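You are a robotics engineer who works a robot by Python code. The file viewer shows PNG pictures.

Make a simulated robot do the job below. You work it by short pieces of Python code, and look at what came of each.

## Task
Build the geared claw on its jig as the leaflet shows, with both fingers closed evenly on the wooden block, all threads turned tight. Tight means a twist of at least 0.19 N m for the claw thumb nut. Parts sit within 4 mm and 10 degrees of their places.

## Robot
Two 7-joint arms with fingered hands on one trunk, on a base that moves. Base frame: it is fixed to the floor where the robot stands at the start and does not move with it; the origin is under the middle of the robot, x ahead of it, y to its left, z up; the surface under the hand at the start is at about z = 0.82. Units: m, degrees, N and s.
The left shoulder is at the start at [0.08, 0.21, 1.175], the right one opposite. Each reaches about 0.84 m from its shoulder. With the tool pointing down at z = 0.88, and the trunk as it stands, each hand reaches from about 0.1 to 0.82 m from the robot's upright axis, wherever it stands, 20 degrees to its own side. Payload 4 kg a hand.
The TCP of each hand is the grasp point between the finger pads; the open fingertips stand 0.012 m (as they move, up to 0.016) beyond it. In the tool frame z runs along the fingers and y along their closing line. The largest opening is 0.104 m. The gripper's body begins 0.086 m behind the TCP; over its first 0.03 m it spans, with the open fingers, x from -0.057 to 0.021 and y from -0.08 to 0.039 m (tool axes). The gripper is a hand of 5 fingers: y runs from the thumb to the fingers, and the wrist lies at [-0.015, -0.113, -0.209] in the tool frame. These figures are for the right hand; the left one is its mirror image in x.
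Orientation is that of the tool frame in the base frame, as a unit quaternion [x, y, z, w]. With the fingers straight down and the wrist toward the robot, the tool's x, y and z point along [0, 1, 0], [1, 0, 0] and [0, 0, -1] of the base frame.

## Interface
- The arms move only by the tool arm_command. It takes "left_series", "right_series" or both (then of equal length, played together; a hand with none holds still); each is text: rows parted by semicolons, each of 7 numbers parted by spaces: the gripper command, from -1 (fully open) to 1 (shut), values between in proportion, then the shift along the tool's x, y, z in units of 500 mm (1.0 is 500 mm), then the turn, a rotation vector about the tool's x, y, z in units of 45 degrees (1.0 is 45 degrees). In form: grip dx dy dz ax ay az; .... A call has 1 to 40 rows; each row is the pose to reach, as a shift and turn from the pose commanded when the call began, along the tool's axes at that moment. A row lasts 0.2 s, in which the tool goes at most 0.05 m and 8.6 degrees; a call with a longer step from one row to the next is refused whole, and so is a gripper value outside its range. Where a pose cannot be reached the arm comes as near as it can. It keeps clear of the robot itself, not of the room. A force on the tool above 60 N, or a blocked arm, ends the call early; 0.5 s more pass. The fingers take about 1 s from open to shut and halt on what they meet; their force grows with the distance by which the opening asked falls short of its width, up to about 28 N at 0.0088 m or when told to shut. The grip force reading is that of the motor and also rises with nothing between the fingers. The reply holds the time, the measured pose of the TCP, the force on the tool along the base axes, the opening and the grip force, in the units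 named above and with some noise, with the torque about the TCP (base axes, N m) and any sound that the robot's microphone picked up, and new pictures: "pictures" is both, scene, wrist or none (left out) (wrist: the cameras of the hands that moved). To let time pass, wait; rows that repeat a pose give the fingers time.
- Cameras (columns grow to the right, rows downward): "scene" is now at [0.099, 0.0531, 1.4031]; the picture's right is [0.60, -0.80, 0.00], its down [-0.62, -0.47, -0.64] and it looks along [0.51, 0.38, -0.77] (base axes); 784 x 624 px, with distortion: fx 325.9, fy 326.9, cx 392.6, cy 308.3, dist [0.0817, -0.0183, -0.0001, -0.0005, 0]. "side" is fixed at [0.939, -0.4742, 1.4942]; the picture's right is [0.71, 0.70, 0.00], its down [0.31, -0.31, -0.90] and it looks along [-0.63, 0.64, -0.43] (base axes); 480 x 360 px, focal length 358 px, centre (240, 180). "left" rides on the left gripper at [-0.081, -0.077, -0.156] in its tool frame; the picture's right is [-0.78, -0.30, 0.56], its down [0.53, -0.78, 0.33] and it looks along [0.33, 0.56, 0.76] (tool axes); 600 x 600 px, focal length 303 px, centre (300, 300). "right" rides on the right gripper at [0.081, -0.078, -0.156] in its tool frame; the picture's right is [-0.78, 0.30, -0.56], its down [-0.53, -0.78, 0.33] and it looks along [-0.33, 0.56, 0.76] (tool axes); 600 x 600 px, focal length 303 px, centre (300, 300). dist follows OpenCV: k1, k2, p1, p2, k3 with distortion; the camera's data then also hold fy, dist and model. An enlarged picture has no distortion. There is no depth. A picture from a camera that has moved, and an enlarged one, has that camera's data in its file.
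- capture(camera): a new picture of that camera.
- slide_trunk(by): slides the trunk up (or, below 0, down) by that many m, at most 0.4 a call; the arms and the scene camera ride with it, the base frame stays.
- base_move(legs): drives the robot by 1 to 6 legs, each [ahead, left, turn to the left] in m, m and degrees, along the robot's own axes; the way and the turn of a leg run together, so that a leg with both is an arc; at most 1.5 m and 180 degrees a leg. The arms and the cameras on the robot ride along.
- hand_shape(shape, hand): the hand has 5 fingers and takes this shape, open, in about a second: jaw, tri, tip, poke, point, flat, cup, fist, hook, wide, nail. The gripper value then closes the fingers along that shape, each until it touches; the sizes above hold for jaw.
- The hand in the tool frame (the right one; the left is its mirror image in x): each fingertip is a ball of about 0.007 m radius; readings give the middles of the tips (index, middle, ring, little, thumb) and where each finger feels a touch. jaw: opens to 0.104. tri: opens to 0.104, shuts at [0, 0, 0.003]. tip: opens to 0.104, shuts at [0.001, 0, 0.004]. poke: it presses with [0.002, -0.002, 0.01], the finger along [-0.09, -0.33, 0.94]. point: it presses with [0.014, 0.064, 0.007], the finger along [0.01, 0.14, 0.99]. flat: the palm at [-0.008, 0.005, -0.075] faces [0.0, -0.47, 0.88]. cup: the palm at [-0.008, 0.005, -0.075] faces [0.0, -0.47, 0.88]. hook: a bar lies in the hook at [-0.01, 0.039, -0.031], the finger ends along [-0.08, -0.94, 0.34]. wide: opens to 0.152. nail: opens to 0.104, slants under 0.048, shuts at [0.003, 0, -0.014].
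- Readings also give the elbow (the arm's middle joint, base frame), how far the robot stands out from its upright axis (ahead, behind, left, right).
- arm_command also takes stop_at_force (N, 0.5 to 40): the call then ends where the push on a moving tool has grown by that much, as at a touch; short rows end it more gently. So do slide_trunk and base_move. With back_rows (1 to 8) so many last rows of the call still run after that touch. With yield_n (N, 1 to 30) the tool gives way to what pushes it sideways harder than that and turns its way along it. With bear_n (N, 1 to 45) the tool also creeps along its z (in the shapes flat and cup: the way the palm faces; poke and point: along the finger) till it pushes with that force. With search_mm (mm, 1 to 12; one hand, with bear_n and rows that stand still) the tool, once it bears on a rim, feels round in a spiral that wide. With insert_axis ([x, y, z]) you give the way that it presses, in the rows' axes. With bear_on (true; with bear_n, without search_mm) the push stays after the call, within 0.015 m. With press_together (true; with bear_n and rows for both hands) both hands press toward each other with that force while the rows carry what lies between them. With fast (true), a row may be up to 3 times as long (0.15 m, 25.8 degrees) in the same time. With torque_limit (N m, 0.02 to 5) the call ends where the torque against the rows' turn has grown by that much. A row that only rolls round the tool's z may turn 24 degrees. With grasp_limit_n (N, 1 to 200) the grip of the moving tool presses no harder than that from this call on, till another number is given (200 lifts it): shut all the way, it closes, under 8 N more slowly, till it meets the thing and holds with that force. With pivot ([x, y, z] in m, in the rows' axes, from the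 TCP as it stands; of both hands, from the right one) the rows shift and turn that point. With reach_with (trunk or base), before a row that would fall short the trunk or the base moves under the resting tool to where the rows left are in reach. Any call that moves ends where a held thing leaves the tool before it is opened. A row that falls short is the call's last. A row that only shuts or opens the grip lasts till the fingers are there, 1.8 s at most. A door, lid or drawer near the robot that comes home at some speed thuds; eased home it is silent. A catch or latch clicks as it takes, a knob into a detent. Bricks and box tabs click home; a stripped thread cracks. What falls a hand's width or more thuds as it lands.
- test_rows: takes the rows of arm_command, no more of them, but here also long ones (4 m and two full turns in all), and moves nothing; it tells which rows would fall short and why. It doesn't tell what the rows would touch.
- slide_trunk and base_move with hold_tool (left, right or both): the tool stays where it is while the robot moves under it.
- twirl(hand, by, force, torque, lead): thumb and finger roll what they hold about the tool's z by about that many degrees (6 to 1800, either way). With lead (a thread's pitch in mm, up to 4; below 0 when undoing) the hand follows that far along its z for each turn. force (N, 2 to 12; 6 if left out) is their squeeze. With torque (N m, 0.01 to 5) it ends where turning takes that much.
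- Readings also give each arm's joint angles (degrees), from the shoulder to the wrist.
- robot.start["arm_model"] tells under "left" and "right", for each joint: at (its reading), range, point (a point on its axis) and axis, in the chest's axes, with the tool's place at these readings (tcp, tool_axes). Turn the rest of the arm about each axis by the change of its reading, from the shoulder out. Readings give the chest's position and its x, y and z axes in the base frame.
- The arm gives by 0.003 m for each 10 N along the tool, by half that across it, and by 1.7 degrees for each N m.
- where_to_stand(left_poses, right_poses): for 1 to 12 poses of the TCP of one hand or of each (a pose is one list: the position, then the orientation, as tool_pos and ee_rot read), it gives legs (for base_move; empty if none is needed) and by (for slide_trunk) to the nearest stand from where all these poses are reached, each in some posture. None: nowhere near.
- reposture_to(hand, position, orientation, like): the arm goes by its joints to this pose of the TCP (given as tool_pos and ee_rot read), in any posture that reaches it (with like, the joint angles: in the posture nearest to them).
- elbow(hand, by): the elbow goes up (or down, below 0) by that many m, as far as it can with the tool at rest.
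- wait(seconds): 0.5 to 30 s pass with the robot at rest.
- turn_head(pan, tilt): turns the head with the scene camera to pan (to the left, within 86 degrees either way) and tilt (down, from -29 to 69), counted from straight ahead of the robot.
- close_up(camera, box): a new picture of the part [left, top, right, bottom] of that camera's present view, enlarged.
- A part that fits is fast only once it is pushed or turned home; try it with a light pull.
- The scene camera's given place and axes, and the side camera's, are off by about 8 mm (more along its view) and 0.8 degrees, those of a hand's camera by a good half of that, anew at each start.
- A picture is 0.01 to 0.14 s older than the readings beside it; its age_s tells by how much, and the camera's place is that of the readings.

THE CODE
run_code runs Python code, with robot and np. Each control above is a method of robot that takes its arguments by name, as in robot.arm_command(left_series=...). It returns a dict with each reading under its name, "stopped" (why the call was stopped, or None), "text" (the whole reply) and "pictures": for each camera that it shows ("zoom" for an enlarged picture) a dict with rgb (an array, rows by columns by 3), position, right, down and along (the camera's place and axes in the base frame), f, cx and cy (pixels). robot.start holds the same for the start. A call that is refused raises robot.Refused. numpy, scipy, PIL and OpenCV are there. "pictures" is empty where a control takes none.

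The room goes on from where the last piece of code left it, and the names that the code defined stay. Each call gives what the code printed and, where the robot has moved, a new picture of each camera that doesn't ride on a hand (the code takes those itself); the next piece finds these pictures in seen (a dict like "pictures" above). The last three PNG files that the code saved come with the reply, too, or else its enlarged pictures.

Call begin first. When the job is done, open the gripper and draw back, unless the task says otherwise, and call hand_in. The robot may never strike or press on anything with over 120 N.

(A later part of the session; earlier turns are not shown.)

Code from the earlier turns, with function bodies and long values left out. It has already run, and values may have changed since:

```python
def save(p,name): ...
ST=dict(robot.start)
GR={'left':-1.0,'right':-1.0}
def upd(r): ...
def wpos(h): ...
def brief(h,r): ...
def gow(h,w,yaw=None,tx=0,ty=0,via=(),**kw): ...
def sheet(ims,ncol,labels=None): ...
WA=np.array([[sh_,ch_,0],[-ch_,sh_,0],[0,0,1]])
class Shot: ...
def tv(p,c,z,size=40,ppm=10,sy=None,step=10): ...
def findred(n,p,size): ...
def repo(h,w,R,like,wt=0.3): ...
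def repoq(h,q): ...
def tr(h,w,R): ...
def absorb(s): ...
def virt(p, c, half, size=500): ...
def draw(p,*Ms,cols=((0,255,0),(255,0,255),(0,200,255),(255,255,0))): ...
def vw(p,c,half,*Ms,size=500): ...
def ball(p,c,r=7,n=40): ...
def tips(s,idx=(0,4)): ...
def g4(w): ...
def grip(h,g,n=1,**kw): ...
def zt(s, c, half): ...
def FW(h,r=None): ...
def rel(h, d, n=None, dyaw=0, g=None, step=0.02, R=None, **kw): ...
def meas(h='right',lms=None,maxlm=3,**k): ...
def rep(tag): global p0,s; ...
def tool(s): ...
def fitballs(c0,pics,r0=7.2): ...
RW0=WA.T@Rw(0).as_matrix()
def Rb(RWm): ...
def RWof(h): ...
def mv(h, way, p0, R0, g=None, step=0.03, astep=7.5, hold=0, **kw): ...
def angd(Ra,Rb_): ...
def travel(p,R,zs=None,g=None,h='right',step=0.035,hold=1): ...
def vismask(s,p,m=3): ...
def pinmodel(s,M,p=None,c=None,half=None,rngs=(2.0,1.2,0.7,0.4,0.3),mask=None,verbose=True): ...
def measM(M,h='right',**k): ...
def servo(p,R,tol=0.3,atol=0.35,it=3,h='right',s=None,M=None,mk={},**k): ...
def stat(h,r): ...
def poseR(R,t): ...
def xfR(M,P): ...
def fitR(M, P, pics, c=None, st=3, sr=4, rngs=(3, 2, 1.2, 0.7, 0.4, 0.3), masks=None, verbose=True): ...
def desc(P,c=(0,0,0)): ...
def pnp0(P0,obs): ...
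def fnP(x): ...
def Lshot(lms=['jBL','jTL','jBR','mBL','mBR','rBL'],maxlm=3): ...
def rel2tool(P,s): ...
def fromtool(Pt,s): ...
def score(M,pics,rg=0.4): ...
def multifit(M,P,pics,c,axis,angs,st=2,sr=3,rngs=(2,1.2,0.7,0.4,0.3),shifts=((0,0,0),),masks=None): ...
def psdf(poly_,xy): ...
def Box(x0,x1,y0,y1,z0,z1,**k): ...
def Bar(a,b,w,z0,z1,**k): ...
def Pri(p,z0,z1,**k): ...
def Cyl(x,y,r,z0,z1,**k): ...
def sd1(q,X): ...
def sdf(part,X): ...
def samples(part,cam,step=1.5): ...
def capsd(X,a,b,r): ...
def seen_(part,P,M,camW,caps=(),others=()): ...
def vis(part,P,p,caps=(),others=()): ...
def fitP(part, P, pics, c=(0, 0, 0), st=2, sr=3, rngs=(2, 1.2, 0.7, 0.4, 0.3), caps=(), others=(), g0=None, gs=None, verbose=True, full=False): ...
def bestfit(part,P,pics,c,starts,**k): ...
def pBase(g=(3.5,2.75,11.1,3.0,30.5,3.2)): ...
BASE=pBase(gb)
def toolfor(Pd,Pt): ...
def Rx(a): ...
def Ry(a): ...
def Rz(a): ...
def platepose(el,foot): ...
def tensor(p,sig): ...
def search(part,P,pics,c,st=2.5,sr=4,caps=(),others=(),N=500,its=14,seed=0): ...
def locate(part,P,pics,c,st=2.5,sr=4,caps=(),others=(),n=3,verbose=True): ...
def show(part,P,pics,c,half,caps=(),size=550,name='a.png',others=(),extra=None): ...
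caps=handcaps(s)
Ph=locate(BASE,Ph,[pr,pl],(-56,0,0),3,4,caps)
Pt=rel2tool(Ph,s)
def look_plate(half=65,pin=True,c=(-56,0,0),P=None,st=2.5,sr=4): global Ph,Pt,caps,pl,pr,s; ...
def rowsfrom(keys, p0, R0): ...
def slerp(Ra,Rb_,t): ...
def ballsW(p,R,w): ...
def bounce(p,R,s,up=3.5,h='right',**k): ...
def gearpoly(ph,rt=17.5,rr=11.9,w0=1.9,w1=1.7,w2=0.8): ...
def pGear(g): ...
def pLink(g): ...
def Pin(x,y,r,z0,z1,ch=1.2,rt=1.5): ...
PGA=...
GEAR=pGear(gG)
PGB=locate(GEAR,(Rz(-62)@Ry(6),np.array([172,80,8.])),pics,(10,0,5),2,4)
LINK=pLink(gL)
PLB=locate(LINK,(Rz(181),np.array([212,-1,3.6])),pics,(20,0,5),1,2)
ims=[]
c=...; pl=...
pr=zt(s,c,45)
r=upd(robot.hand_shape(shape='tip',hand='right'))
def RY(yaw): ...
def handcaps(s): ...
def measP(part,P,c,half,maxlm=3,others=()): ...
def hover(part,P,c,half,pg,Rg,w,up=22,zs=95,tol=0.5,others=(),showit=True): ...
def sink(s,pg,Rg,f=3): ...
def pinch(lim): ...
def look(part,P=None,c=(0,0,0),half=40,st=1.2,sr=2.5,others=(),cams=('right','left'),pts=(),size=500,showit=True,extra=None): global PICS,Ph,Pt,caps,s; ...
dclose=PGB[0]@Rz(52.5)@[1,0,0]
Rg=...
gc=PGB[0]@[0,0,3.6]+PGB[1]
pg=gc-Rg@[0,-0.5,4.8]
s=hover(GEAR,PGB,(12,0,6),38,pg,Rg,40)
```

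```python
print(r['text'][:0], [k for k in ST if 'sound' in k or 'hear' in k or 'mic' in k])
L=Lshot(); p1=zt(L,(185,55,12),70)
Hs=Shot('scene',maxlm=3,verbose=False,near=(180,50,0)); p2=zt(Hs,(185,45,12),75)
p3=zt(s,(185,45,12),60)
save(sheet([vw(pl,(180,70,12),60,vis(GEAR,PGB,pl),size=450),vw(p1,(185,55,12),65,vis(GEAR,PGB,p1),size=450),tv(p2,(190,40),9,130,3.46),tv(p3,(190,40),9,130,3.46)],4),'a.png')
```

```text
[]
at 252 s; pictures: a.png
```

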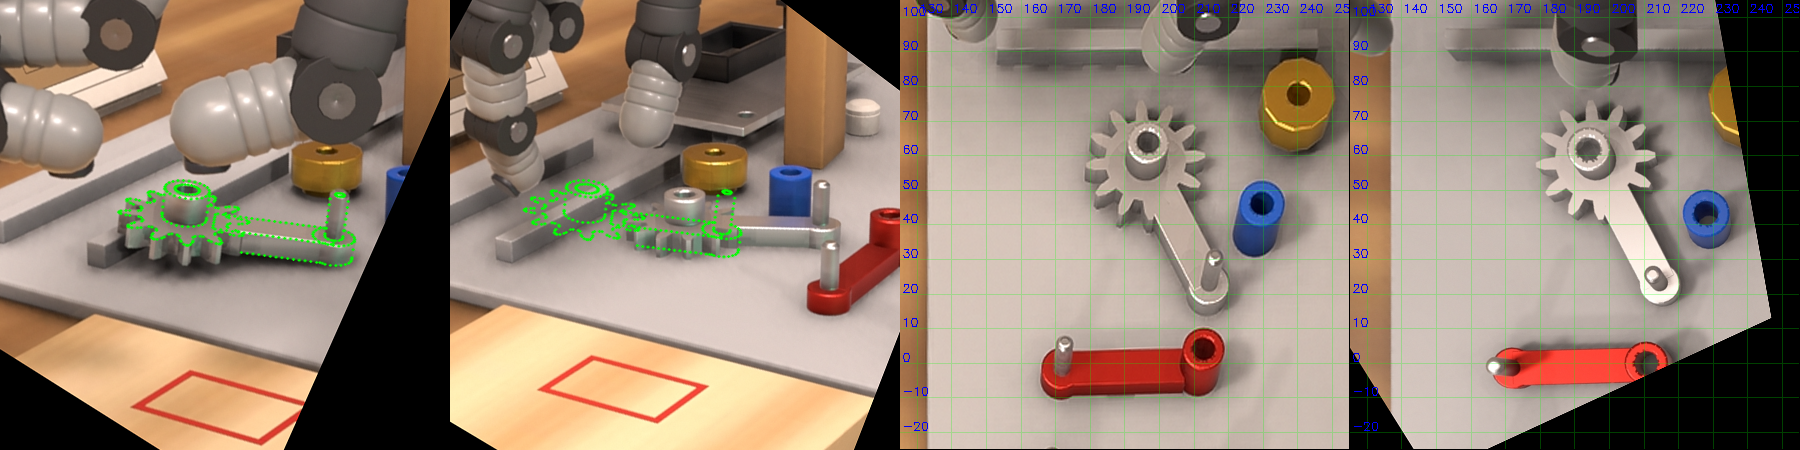

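```python
PGB=locate(GEAR,(Rz(-64),np.array([196.5,58,3.7])),[p1,p2,p3],(10,0,5),2,3); print(desc(PGB))
Q=locate(LINK,PLB,[p1,p2],(20,0,5),1,1.5); print(desc(Q))
def travel(p,R,zs=None,g=None,h='right',step=0.03,hold=1):
    p0,R0=wpos(h),RWof(h); p=np.array(p,float)
    if zs is None: r=mv(h,[(p,R)],p0,R0,g=g,step=step,hold=hold); brief(h,r); return r
    way=[]; zt_=max(zs,p[2])
    if p0[2]<zs-3: way+=[(np.r_[p0[:2],zs],R0)]*2
    way+=[(np.r_[p[:2],zt_],R)]
    r=mv(h,way,p0,R0,g=g,step=step,hold=hold)
    if zt_>p[2]+0.5 and not r['stopped']:
        r=mv(h,[(p,R)],wpos(h),RWof(h),step=0.008,hold=1,stop_at_force=3)
    brief(h,r); return r
arm=np.degrees(np.arctan2(PGB[0][1,0],PGB[0][0,0])); Rg=RY(arm+90)
gc=PGB[0]@[0,0,14.2]+PGB[1]; pg=gc-Rg@[0,-0.3,4.9]; print(arm,gc,pg)
s=hover(GEAR,PGB,(12,0,6),38,pg,Rg,20,up=18,zs=55)
```

```text
locate [0.55 0.54 0.53] moved [-0.11  0.57 -0.04] [-0.08  0.04  1.45]
at [196.16  58.45   3.65] yaw -62.55 up [0.001 0.001 1.   ]
  locate [0.63 0.63 0.63] moved [-0.14 -0.13 -0.02] [ 0.37 -0.08 -0.02]
at [211.84  -0.67   3.75] yaw -178.53 up [-0.001 -0.004  1.   ]
-62.55043629608328 [196.1736  58.4683  17.85  ] [196.0353  58.7345  22.75  ]
right t=256 W [195.5  57.6  41.5] yaw 27.7 z [ 0.004  0.002 -1.   ] F [-0.8 -0.  -0.7] T [ 0.02 -0.    0.  ] open 0.0207 gf 0.1 | stop: None
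  measP ['rBR', 'rTR', 'rBL'] part seen off by [-0.05  0.02 -0.01] score 0.62
  hover err [-0.02  0.36 -0.06] [-0.12  0.22 -0.38]
at 256 s; pictures: scene, side, a.png
```

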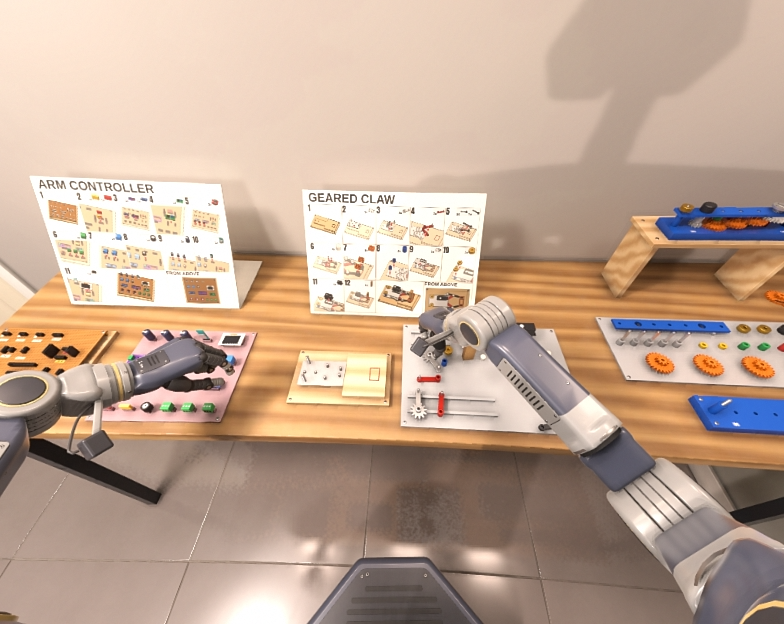

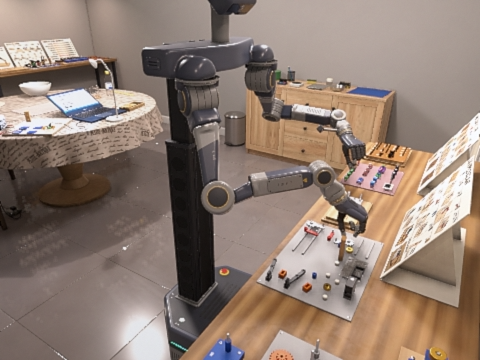

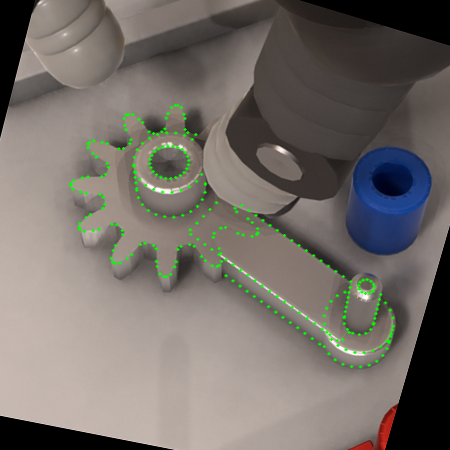

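```python
grip('right',g4(16),3)
r=sink(s,pg+[0,0,0.0],Rg,2.5)
for i in range(3):
    if r.get('right_touch') or r['stopped']: break
    r=rel('right',[0,0,-0.8],hold=2); stat('right',r)
r=pinch(4); print(r['right_fingertips'])
look(GEAR,PGB,(10,0,6),38)
r=rel('right',[0,0,4],n=2,hold=2); stat('right',r)
look(GEAR,None,(10,0,6),38,pts=[(40,0,0)])
```

```text
F [-0.1 -0.1 -0.1] T [-0.01  0.    0.01] open 0.0145 gf 0.1 touch [] z [196.   60.5  24.2] 
  F [-0.2  0.2  0.1] T [ 0.01 -0.02 -0.01] open 0.0145 gf 0.0 touch [] z [196.   59.1  23.2] 
  F [-0.5  0.1  1. ] T [ 0.02  0.01 -0.03] open 0.0174 gf 0.0 touch [(0, [1.8, 16.9, 12.0])] z [195.7  58.9  22.8] 
  F [0.3 0.1 1.3] T [ 0.05 -0.    0.01] open 0.0098 gf 4.3 touch [(0, [0.4, 6.2, 4.7]), (4, [0.0, -6.0, 3.8])] z [195.5  58.6  22.5] 
[[0.0005, 0.0106, 0.0037], [-0.0079, -0.0036, -0.054], [-0.0248, -0.0071, -0.0605], [-0.0359, -0.007, -0.0671], [0.0, -0.0121, 0.0033]]
  locate [0.57 0.57 0.57] moved [-0.46 -0.48  0.12] [-0.06  0.1  -0.6 ]
  ['rBR', 'rTR', 'rBL'] in tool [  0.63 -10.67  12.53] [ 0.     0.004 -1.   ] | W at [195.79  58.01   3.77] yaw -63.15 up [0.002 0.003 1.   ]
  F [0.2 0.3 2.3] T [ 0.    0.01 -0.02] open 0.0063 gf 4.5 touch [(0, [1.6, 2.6, 6.8]), (4, [0.1, -5.2, 7.2])] z [195.7  59.3  26.2] 
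  locate [0.56 0.56 0.24] moved [ 0.33 -0.3  -4.74] [ 0.01  0.08 -2.93]
  ['rBR', 'rTR', 'rBL'] in tool [  0.46 -11.09  17.27] [-0.001  0.003 -1.   ] | W at [195.8   58.55   3.71] yaw -66.07 up [0.003 0.003 1.   ] [212.03  21.99   3.77]
at 264 s; pictures: scene, side, a.png
```

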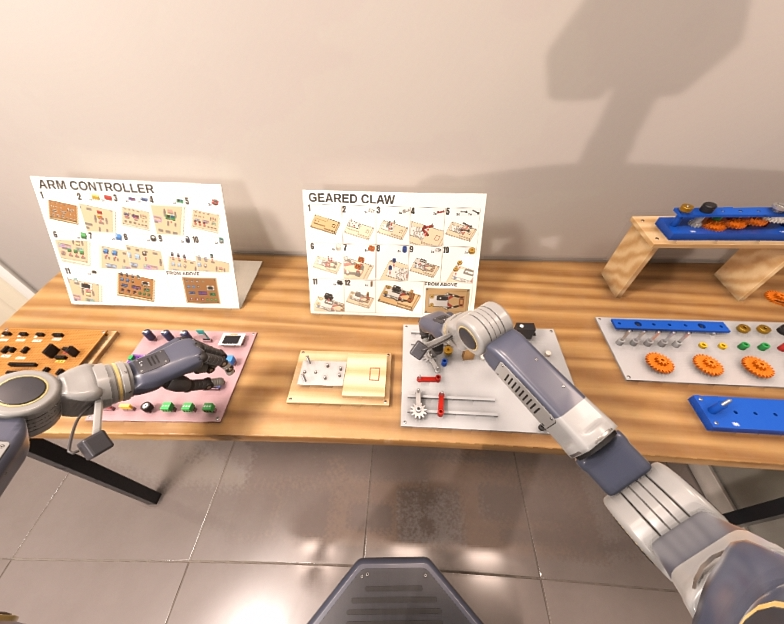

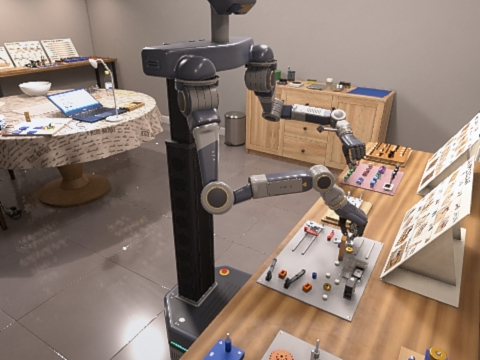

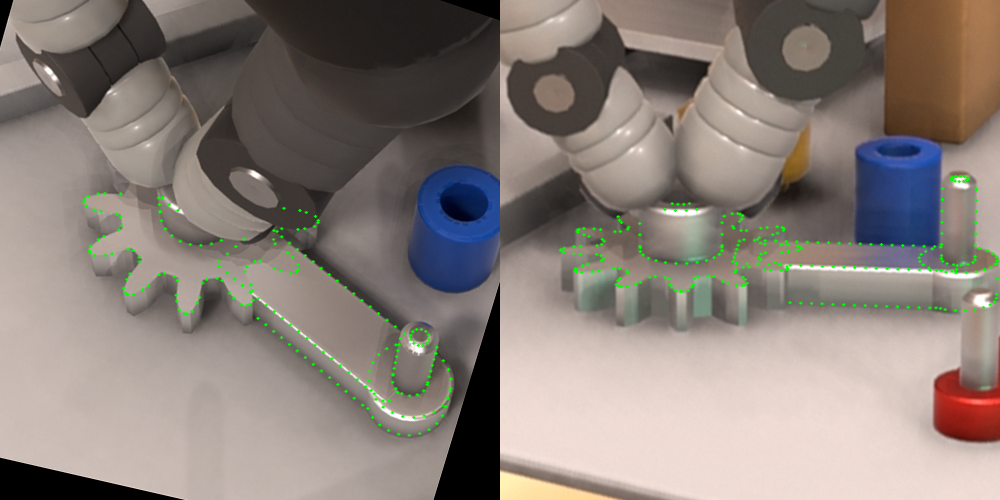

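```python
r=grip('right',g4(17),4); stat('right',r)
look(GEAR,Ph,(10,0,6),38,showit=False); PGB=Ph
arm=np.degrees(np.arctan2(PGB[0][1,0],PGB[0][0,0])); Rg=RY(arm+90); pg=PGB[0]@[0,0,14.2]+PGB[1]-Rg@[0,-0.3,4.9]
r=mv('right',[(pg+[0,0,3],Rg),(pg+[0,0,-1.5],Rg)],s.p,s.Rt,step=0.002,hold=2); stat('right',r)
r=pinch(2); print(r['right_fingertips'][0],r['right_fingertips'][4])
look(GEAR,PGB,(0,0,14),22); im0=vw(PICS[1],PGB[0]@[0,0,14]+PGB[1],20,vis(GEAR,Ph,PICS[1],caps),size=450)
ims=[im0]
for k in range(2):
    r=rel('right',[0,0,2]); stat('right',r)
    look(GEAR,Ph,(0,0,14),22,showit=False,pts=[(40,0,0)]); ims.append(vw(PICS[1],PGB[0]@[0,0,14]+PGB[1],20,vis(GEAR,Ph,PICS[1],caps),size=450))
save(sheet(ims,3),'a.png')
```

```text
F [-0.   0.1  0.9] T [ 0.    0.   -0.01] open 0.017 gf 0.2 touch [] z [195.4  61.1  24.8] 
  locate [0.58 0.58 0.58] moved [-0.08  0.05  0.03] [ 0.08 -0.09  0.08]
  ['rBR', 'rTR', 'rBL'] in tool [  0.77 -11.07  15.94] [ 0.001  0.002 -1.   ] | W at [195.72  58.61   3.75] yaw -65.99 up [0.002 0.001 1.   ]
  F [-0.3 -0.1  2. ] T [-0.    0.03 -0.02] open 0.0171 gf 0.1 touch [(0, [1.9, 17.0, 11.8]), (4, [3.7, -19.8, 12.0])] z [196.5  57.6  23.5] 
  F [-0.4  0.2  3.2] T [ 0.03  0.01 -0.02] open 0.0047 gf 2.0 touch [(0, [1.4, 9.3, 7.1]), (4, [-0.5, -5.7, 4.9])] z [196.3  58.   23.9] 
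[0.0014, 0.0113, 0.0054] [-0.0004, -0.0118, 0.0033]
  locate [0.45 0.45 0.45] moved [ 0.42 -0.52  0.02] [ 0.05 -0.09 -0.3 ]
  ['rBR', 'rTR', 'rTL'] in tool [-0.06 -0.45  5.22] [-0.006 -0.    -1.   ] | W at [196.16  58.1    3.76] yaw -66.29 up [0.    0.001 1.   ]
  F [-1.   0.4  1.8] T [0.   0.02 0.  ] open 0.0047 gf 2.2 touch [(0, [0.1, 8.0, 7.2]), (4, [-0.3, -6.3, 4.7])] z [196.3  57.8  24. ] 
  locate [0.45 0.45 0.45] moved [ 0.1  -0.07 -0.  ] [-0.02  0.07  0.02]
  ['rBR', 'rTR', 'rTL'] in tool [-0.09 -0.46  5.29] [-0.007 -0.001 -1.   ] | W at [196.25  58.03   3.76] yaw -66.27 up [0.001 0.001 1.   ] [212.34  21.41   3.77]
  F [ 0.5 -0.2 -0.6] T [-0.05  0.02  0.02] open 0.0047 gf 2.3 touch [(0, [-1.1, 5.5, 6.3]), (4, [0.4, -7.8, 6.6])] z [195.5  58.3  26.1] 
  locate [0.48 0.48 0.47] moved [ 0.12 -0.46  1.51] [ 1.76  0.4  -2.23]
  ['rBR', 'rTR', 'rTL'] in tool [-0.31 -0.93  6.28] [ 0.    -0.033 -0.999] | W at [196.28  58.     5.28] yaw -68.50 up [ 0.008 -0.03   1.   ] [210.93  20.8    4.05]
at 270 s; pictures: scene, side, a.png
```

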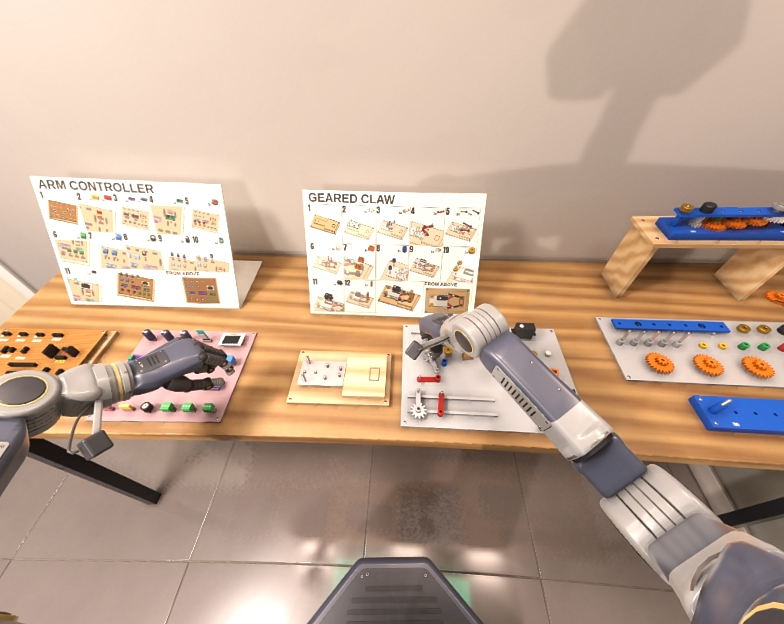

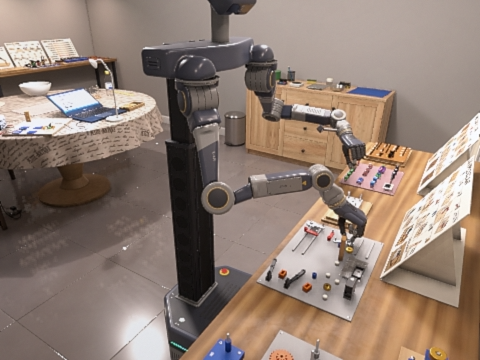

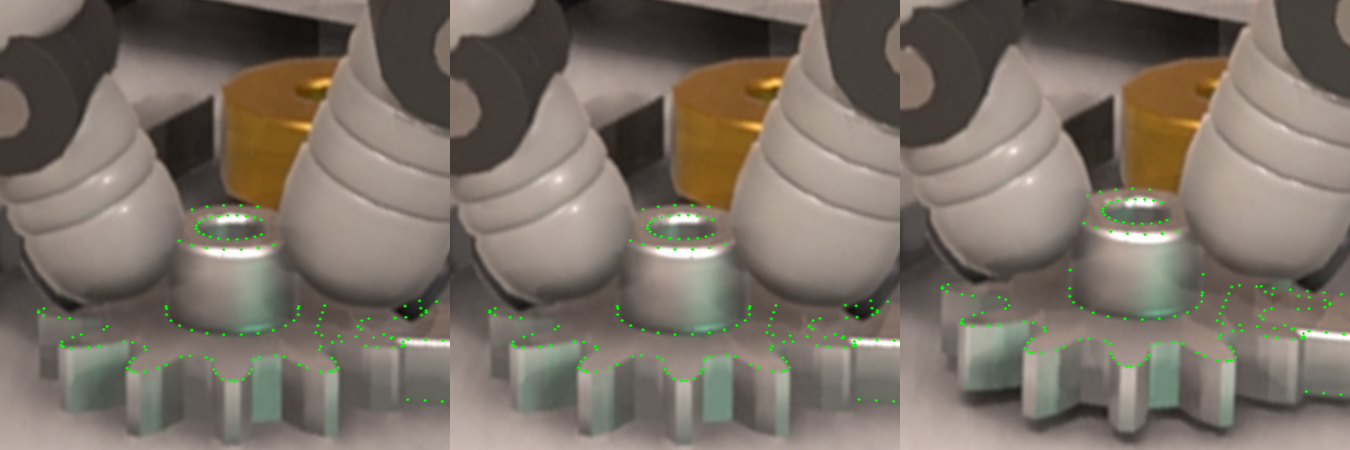

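```python
for k in range(2):
    r=upd(robot.wait(seconds=0.7)); stat('right',r)
    look(GEAR,Ph,(0,0,14),22,showit=False,pts=[(40,0,0)])
r=grip('right',g4(18),4); stat('right',r)
r=rel('right',[0,0,15],n=3); look(GEAR,Ph,(10,0,6),38,size=400); PGB=Ph
```

```text
F [ 0.1 -0.4  1.7] T [ 0.01 -0.01 -0.03] open 0.0052 gf 2.2 touch [(0, [0.2, 4.4, 8.3]), (4, [-1.3, -6.9, 7.6])] z [195.8  57.9  26.9] 
  locate [0.44 0.4  0.4 ] moved [ 0.92  0.44 -1.54] [-1.77 -0.53 -1.94]
  ['rBR', 'rTR', 'rBL'] in tool [-1.42 -0.87  8.58] [-0.003 -0.    -1.   ] | W at [197.33  58.01   3.73] yaw -70.44 up [-0.002  0.001  1.   ] [210.72  20.32   3.79]
  F [-0.1 -0.7  2.9] T [ 0.01  0.02 -0.03] open 0.0052 gf 1.5 touch [(0, [0.2, 4.6, 8.3]), (4, [-1.6, -6.7, 8.5])] z [195.8  58.   26.9] 
  locate [0.44 0.44 0.4 ] moved [ 0.01  0.02 -0.01] [ 0.02 -0.04 -0.03]
  ['rBR', 'rTR', 'rBL'] in tool [-1.36 -0.83  8.62] [-0.002 -0.    -1.   ] | W at [197.36  58.03   3.73] yaw -70.47 up [-0.003  0.001  1.   ] [210.73  20.33   3.78]
  F [-0.1 -0.2  0.7] T [-0.02 -0.01 -0.02] open 0.0205 gf 0.1 touch [] z [196.5  59.   26.1] 
  locate [0.56 0.56 0.56] moved [-0.    0.03 -0.01] [-0.04  0.22  0.17]
  ['rBR', 'rTR', 'rBL'] in tool [  0.48 -10.85  30.57] [-0.006 -0.001 -1.   ] | W at [197.3   58.05   3.72] yaw -70.29 up [0.001 0.001 1.   ]
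at 273 s; pictures: scene, side, a.png
```

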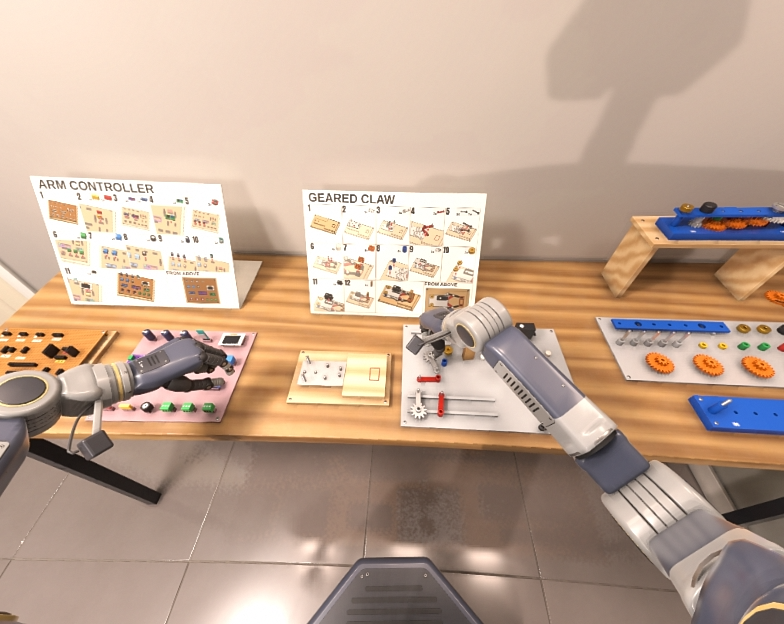

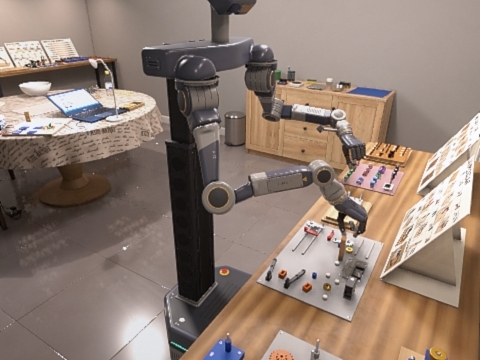

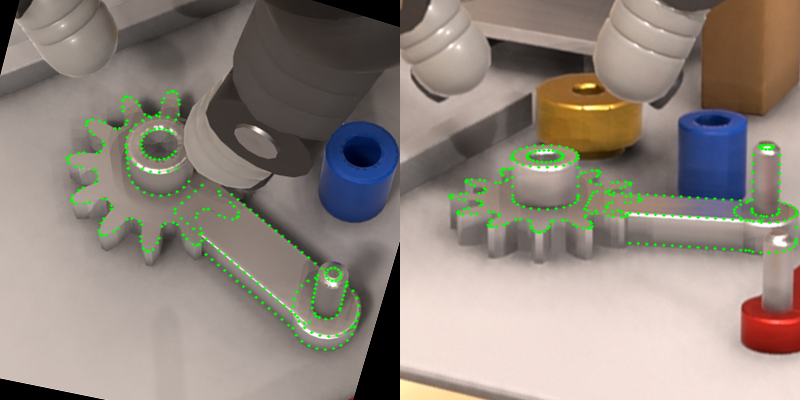

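```python
Rg=RY(90); gc=PGA[0]@[23.2,0,2.3]+PGA[1]; pg=gc-Rg@[0,-0.3,4.9]; print(gc,pg)
s=hover(GEAR,PGA,(16,0,6),38,pg,Rg,18,up=22,zs=60,showit=False)
if s.score>0.3:
    r=sink(s,pg,Rg,2.5)
    r=pinch(8); print(r['right_fingertips'][0],r['right_fingertips'][4])
    look(GEAR,PGA,(23,0,3),40,pts=[(40,0,0)])
```

```text
[167.9947 -53.8242  12.9132] [167.6947 -53.8242  17.8132]
right t=277 W [165.3 -53.9  39.1] yaw 89.7 z [-0.004  0.    -1.   ] F [-0.1 -0.4  0. ] T [-0.01  0.   -0.03] open 0.0205 gf 0.0 | stop: None
  measP ['mBL', 'jBR', 'jBL'] part seen off by [-0.01  0.01 -0.01] score 0.82
  hover err [1.74 1.31 0.11] [-0.01 -0.21  0.14]
  measP ['mBL', 'jBR', 'jBL'] part seen off by [-0.03 -0.   -0.03] score 0.81
  hover err [ 0.9   0.42 -0.03] [-0.02  0.35  0.12]
  F [ 0.6  0.1 -0. ] T [ 0.02 -0.   -0.03] open 0.0205 gf 0.1 touch [] z [169.7 -53.9  17.5] 
  F [ 0. -0. -0.] T [ 0.01 -0.01 -0.01] open 0.0107 gf 7.9 touch [(0, [1.5, 5.9, 3.5]), (4, [0.7, -3.8, 2.8])] z [169.5 -54.   17.5] 
[0.0008, 0.0112, 0.0029] [0.0003, -0.0082, 0.0026]
  locate [0.69 0.69 0.69] moved [ 0.29 -0.19  0.58] [ 1.18 -0.63  1.33]
  ['mBL', 'jBL', 'jTL'] in tool [0.2  1.03 3.69] [ 0.019  0.014 -1.   ] | W at [168.86 -77.15  10.8 ] yaw 91.35 up [-0.012 -0.018  1.   ] [167.92 -37.17  11.49]
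at 283 s; pictures: scene, side, a.png
```

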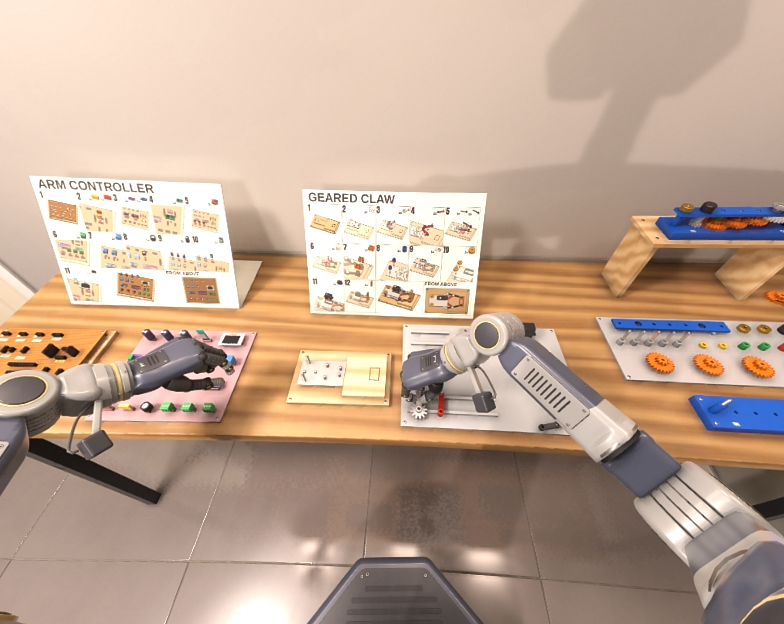

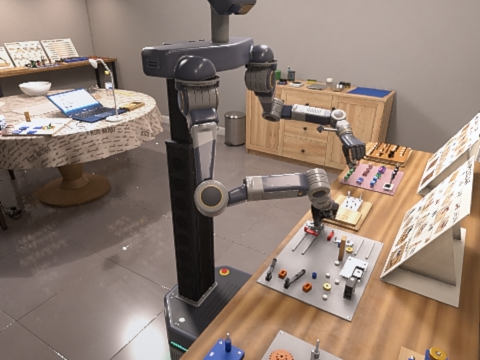

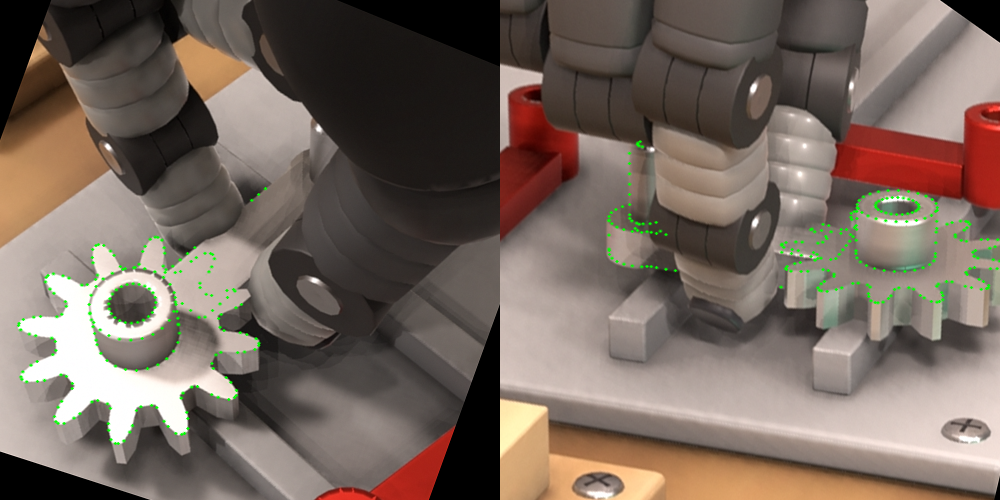

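```python
r=rel('right',[0,0,8],n=2,hold=1); stat('right',r)
look(GEAR,None,(23,0,3),40,sr=(5,2,2),pts=[(40,0,0)],showit=False)
r=upd(robot.wait(seconds=1.5)); stat('right',r)
look(GEAR,None,(23,0,3),40,sr=(5,2,2),pts=[(40,0,0)],size=400)
```

```text
F [ 0.   0.1 -0.1] T [ 0.01  0.02 -0.01] open 0.0107 gf 7.8 touch [(0, [0.9, 6.2, 3.5]), (4, [-0.2, -4.5, 2.6])] z [169.1 -52.6  24.9] 
  locate [0.71 0.71 0.7 ] moved [-0.02  0.03 -0.04] [ 1.84 -0.18 -0.07]
  ['mBL', 'jBL', 'jTL'] in tool [0.17 1.05 3.72] [ 0.051  0.018 -0.999] | W at [168.56 -77.25  17.54] yaw 91.29 up [-0.016 -0.05   0.999] [167.66 -37.31  19.53]
  F [0.1 0.1 0. ] T [ 0.    0.01 -0.03] open 0.0107 gf 8.1 touch [(0, [1.3, 6.5, 2.9]), (4, [-0.1, -3.3, 3.5])] z [169.  -52.4  24.7] 
  locate [0.71 0.71 0.71] moved [-0.01  0.01 -0.01] [-0.    0.01  0.01]
  ['mBL', 'jBL', 'jTL'] in tool [0.16 1.06 3.74] [ 0.051  0.017 -0.999] | W at [168.53 -77.16  17.29] yaw 91.30 up [-0.016 -0.05   0.999] [167.63 -37.22  19.26]
at 285 s; pictures: scene, side, a.png
```

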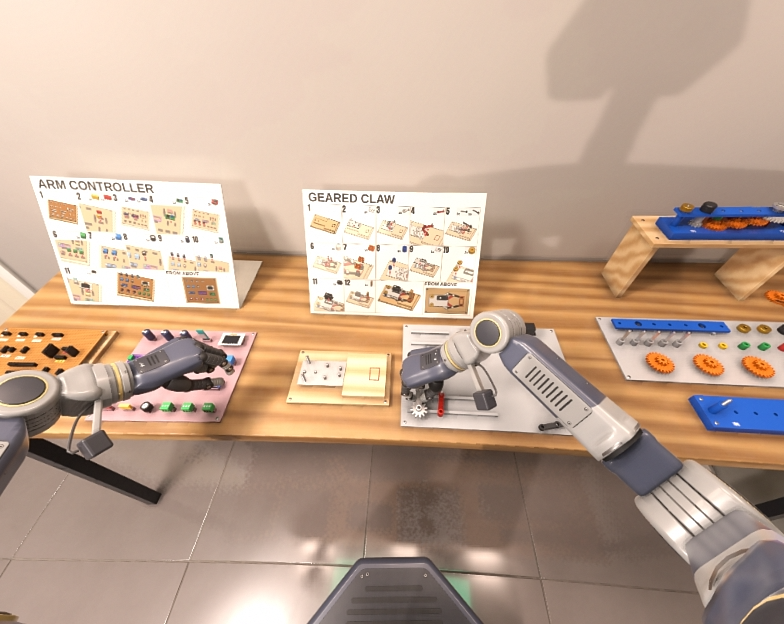

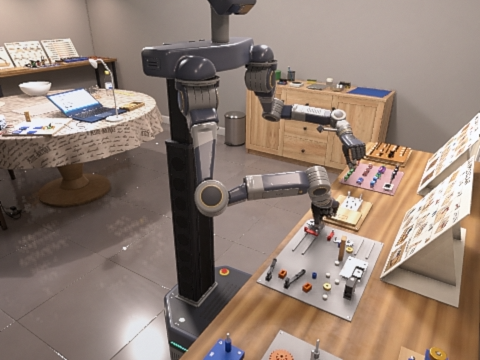

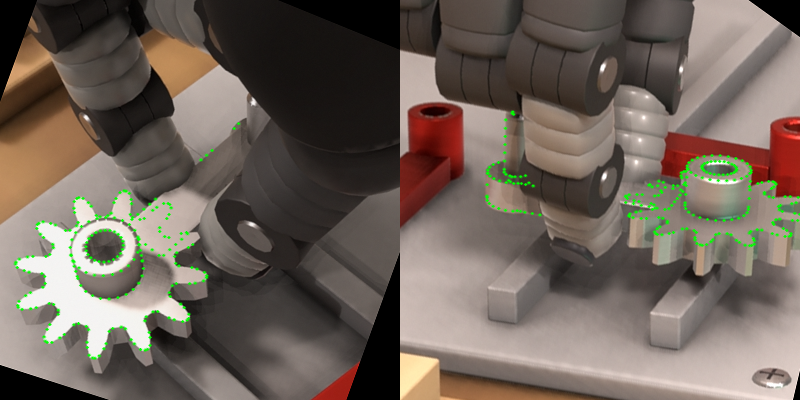

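```python
def carry(Pd,zs,step=0.025,fin=0.006):
    global s
    p,R=toolfor(Pd,Pt); z=max(zs,p[2])
    way=([(np.r_[s.p[:2],z],s.Rt)]*2 if s.p[2]<z-2 else [])+[(np.r_[p[:2],z],R)]
    r=mv('right',way,s.p,s.Rt,step=step,hold=1); stat('right',r)
    if z>p[2]+0.5 and not r['stopped']:
        r=mv('right',[(p,R)],np.r_[p[:2],z],R,step=fin,hold=1,stop_at_force=2.5); stat('right',r)
    return r
def align(part,Pd,c,half,keys,tol=0.25,atol=1.0,it=3,first=True,**k):
    for i in range(it+1):
        if first or i>0: look(part,None,c,half,**k)
        e=np.array([(Ph[0]@np.array(q,float)+Ph[1])-(Pd[0]@np.array(q,float)+Pd[1]) for q in keys]); a=angd(Pd[0],Ph[0])
        print('  align err',e.round(2).tolist(),a.round(2))
        if (np.linalg.norm(e[:,:2],axis=1).max()<tol and np.abs(a).max()<atol and np.abs(e[:,2]).max()<1.2) or i==it: return e
        p,R=toolfor(Pd,Pt); bounce(p,R,s)
def insert(dz,e=None,f=2.5,step=0.0015,hold=2):
    d=np.array([0,0,-dz],float)
    if e is not None: d[:2]=-np.mean(e,0)[:2]
    r=mv('right',[(s.p+d,s.Rt)],s.p,s.Rt,step=step,hold=hold,stop_at_force=f); stat('right',r); return r
PBASE=(Rz(0.07),np.array([-0.2,-0.13,19.1])); OB=[(BASE,PBASE)]
def onbase(x,y,z=0): return PBASE[0]@np.array([x,y,z],float)+PBASE[1]
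Pd=(Rz(88),onbase(-32,15,13.2))
carry(Pd,62)
e=align(GEAR,Pd,(10,0,6),38,[(0,0,0)],others=OB)
```

```text
F [-0.1  0.1 -0.3] T [ 0.03  0.02 -0.01] open 0.0107 gf 8.5 touch [(0, [0.7, 5.3, 3.2]), (4, [0.0, -3.7, 3.1])] z [-29.4  39.   63.4] 
  F [-0.3  0.3 -0.9] T [ 0.04 -0.05  0.02] open 0.0107 gf 7.6 touch [(0, [1.2, 5.7, 2.7]), (4, [0.1, -3.1, 2.8])] z [-29.8  39.9  38.4] 
  locate [0.72 0.72 0.72] moved [ 0.22 -0.01  0.22] [ 0.33  0.04 -0.01]
  ['rBL', 'rBR', 'rTL'] in tool [13.3   0.68  1.17] [ 0.057  0.016 -0.998] | W at [-32.77  15.34  32.11] yaw 87.88 up [-0.005 -0.01   1.   ]
  align err [[-0.55, 0.51, -0.19]] [-0.56  0.31  0.13]
  locate [0.74 0.74 0.74] moved [-0.13  0.04 -0.3 ] [ 0.12 -0.11  0.07]
  ['rBL', 'rBR', 'rTL'] in tool [13.25  0.8   1.47] [ 0.059  0.018 -0.998] | W at [-31.93  15.3   32.91] yaw 87.93 up [ 0.003 -0.     1.   ]
  align err [[0.29, 0.47, 0.61]] [-0.02 -0.18  0.07]
  locate [0.72 0.72 0.72] moved [0.03 0.   0.06] [-0.13  0.09 -0.01]
  ['rBL', 'rBR', 'rTL'] in tool [13.25  0.78  1.41] [ 0.057  0.017 -0.998] | W at [-32.5   14.96  31.69] yaw 87.94 up [ 0.003 -0.001  1.   ]
  align err [[-0.28, 0.13, -0.61]] [-0.04 -0.19  0.06]
  locate [0.74 0.74 0.74] moved [ 0.06 -0.04  0.11] [ 0.13 -0.04 -0.02]
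  ['rBL', 'rBR', 'rTL'] in tool [13.29  0.72  1.29] [ 0.059  0.017 -0.998] | W at [-31.62  14.65  33.77] yaw 87.89 up [ 0.002 -0.     1.   ]
  align err [[0.6, -0.18, 1.47]] [-0.01 -0.13  0.11]
at 293 s; pictures: scene, side, a.png
```

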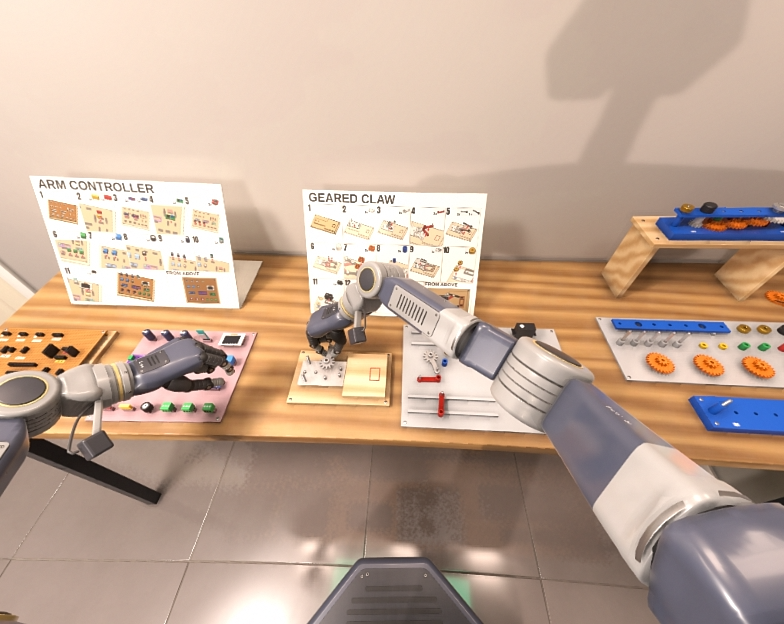

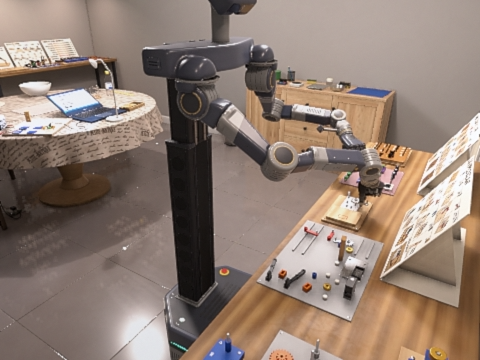

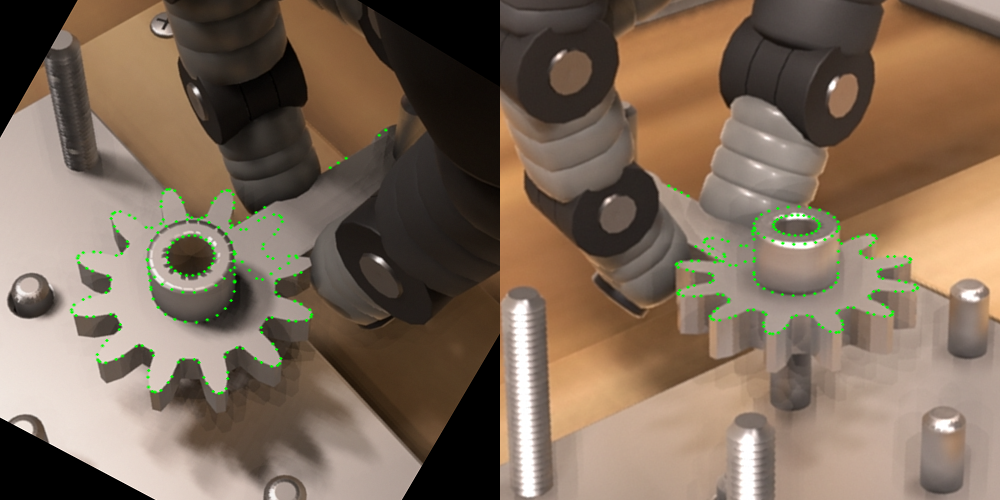

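```python
insert(Ph[1][2]-19.3,e*0.7,f=2)
look(GEAR,None,(10,0,6),38,sr=(5,2,2),others=OB,pts=[(40,0,0)],size=450)
```

```text
F [ 0.1 -0.5  1.4] T [-0.01  0.02 -0.01] open 0.0107 gf 8.1 touch [(0, [0.8, 5.7, 3.4]), (4, [0.4, -3.9, 3.9])] z [-29.7  37.7  25.9] 
  locate [0.75 0.75 0.75] moved [-0.15  0.07  0.89] [-3.17 -0.28 -0.05]
  ['rBL', 'rBR', 'rTL'] in tool [13.28  0.9   0.41] [ 0.004  0.025 -1.   ] | W at [-32.01  14.44  20.42] yaw 87.85 up [-0.001  0.055  0.998] [-30.51  54.35  18.21]
at 296 s; pictures: scene, side, a.png
```

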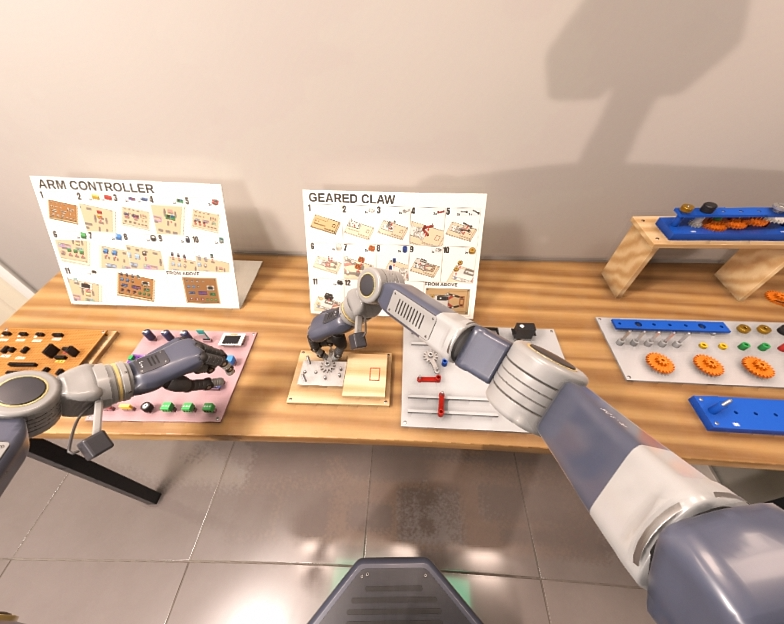

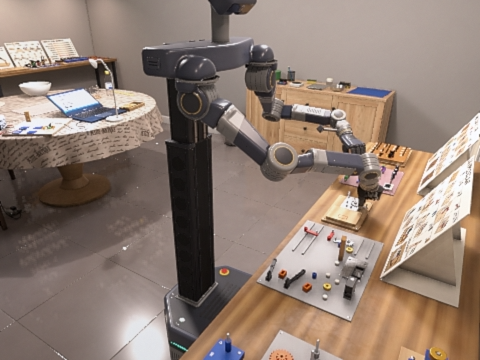

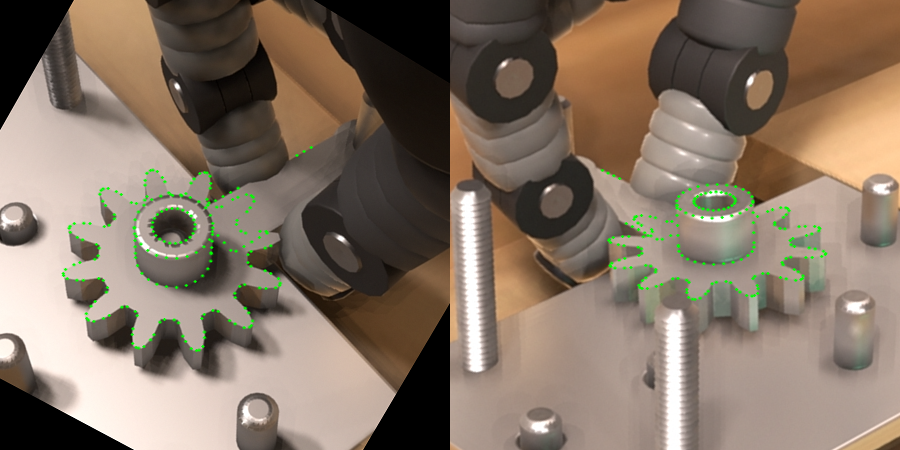

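```python
def release(w,up=35,n=4):
    r=grip('right',g4(w),n); stat('right',r)
    r=rel('right',[0,0,up],step=0.008,hold=1); return r
release(19,40)
PG1=look(GEAR,(Rz(88),onbase(-32,15,0.3)),(10,0,6),38,others=OB,pts=[(40,0,0)],size=400)
```

```text
F [-0.  -0.2  0.3] T [-0.01 -0.02  0.02] open 0.0199 gf 0.0 touch [] z [-29.9  39.6  24.9] 
  locate [0.67 0.67 0.67] moved [ 0.41 -0.37  0.15] [-0.22 -0.01 -0.64]
  ['rBL', 'rBR', 'rTL'] in tool [10.79 -0.36 38.97] [ 0.056  0.011 -0.998] | W at [-31.92  14.45  19.59] yaw 87.36 up [-0.     0.004  1.   ] [-30.08  54.4   19.43]
at 299 s; pictures: scene, side, a.png
```

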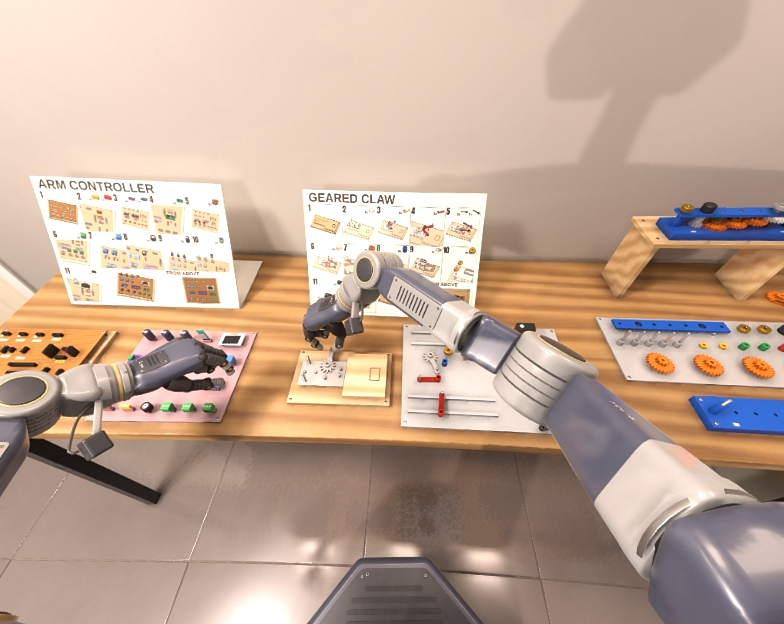

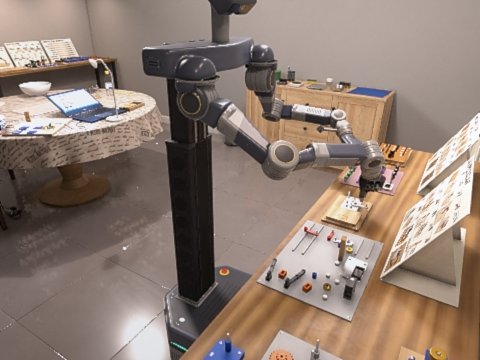

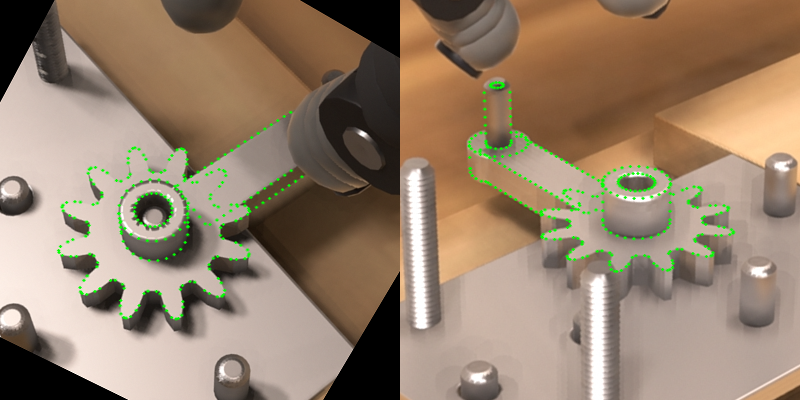

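```python
Rg=RY(90); gc=PGB[0]@[40,0,0]+PGB[1]; gc[2]=17.6; pg=gc-Rg@[0,-0.3,4.9]; print(gc,pg)
s=hover(GEAR,PGB,(20,0,6),40,pg,Rg,13,up=20,zs=70,showit=False)
if s.score>0.3:
    r=sink(s,pg,Rg,2.5)
    r=pinch(3); print(r['right_fingertips'][0],r['right_fingertips'][4])
    look(GEAR,PGB,(23,0,3),42,pts=[(40,0,0)],size=450); print(Pt[0]@[40,0,14]+Pt[1])
```

```text
[210.7896  20.3911  17.6   ] [210.4896  20.3911  22.5   ]
right t=304 W [212.   20.1  42.4] yaw 90.3 z [-0.002  0.    -1.   ] F [-0.6 -0.9  0.4] T [-0.   -0.02  0.01] open 0.0123 gf 0.0 | stop: None
  measP ['mBL', 'jBR', 'rBR'] part seen off by [ 0.1   0.   -0.05] score 0.66
  hover err [-1.36  1.37 -0.22] [ 0.02 -0.19 -0.22]
  measP ['mBL', 'jBR', 'rBR'] part seen off by [ 0.09 -0.02 -0.06] score 0.67
  hover err [-0.19  0.34  0.47] [0.17 0.17 0.19]
  F [-0.2  0.1  0.1] T [ 0.   -0.03  0.02] open 0.0123 gf 0.1 touch [] z [209.9  22.9  22.9] 
  F [-0.1  0.1  0.6] T [0.01 0.03 0.01] open 0.0 gf 2.7 touch [(0, [1.3, 2.4, 4.1]), (4, [0.6, -1.5, 3.2])] z [210.   22.9  23. ] 
[0.0004, 0.0073, 0.005] [0.0002, -0.008, 0.0037]
  locate [0.61 0.59 0.59] moved [0.37 0.21 0.72] [ 1.96 -2.91 -0.03]
  ['jBR', 'rBR', 'rTR'] in tool [-14.89   5.01  15.61] [ 0.035  0.045 -0.998] | W at [197.83  58.36   4.8 ] yaw -70.30 up [-0.05  -0.033  0.998] [211.31  20.7    4.23]
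[ 1.478  -0.2863  4.9335]
at 309 s; pictures: scene, side, a.png
```

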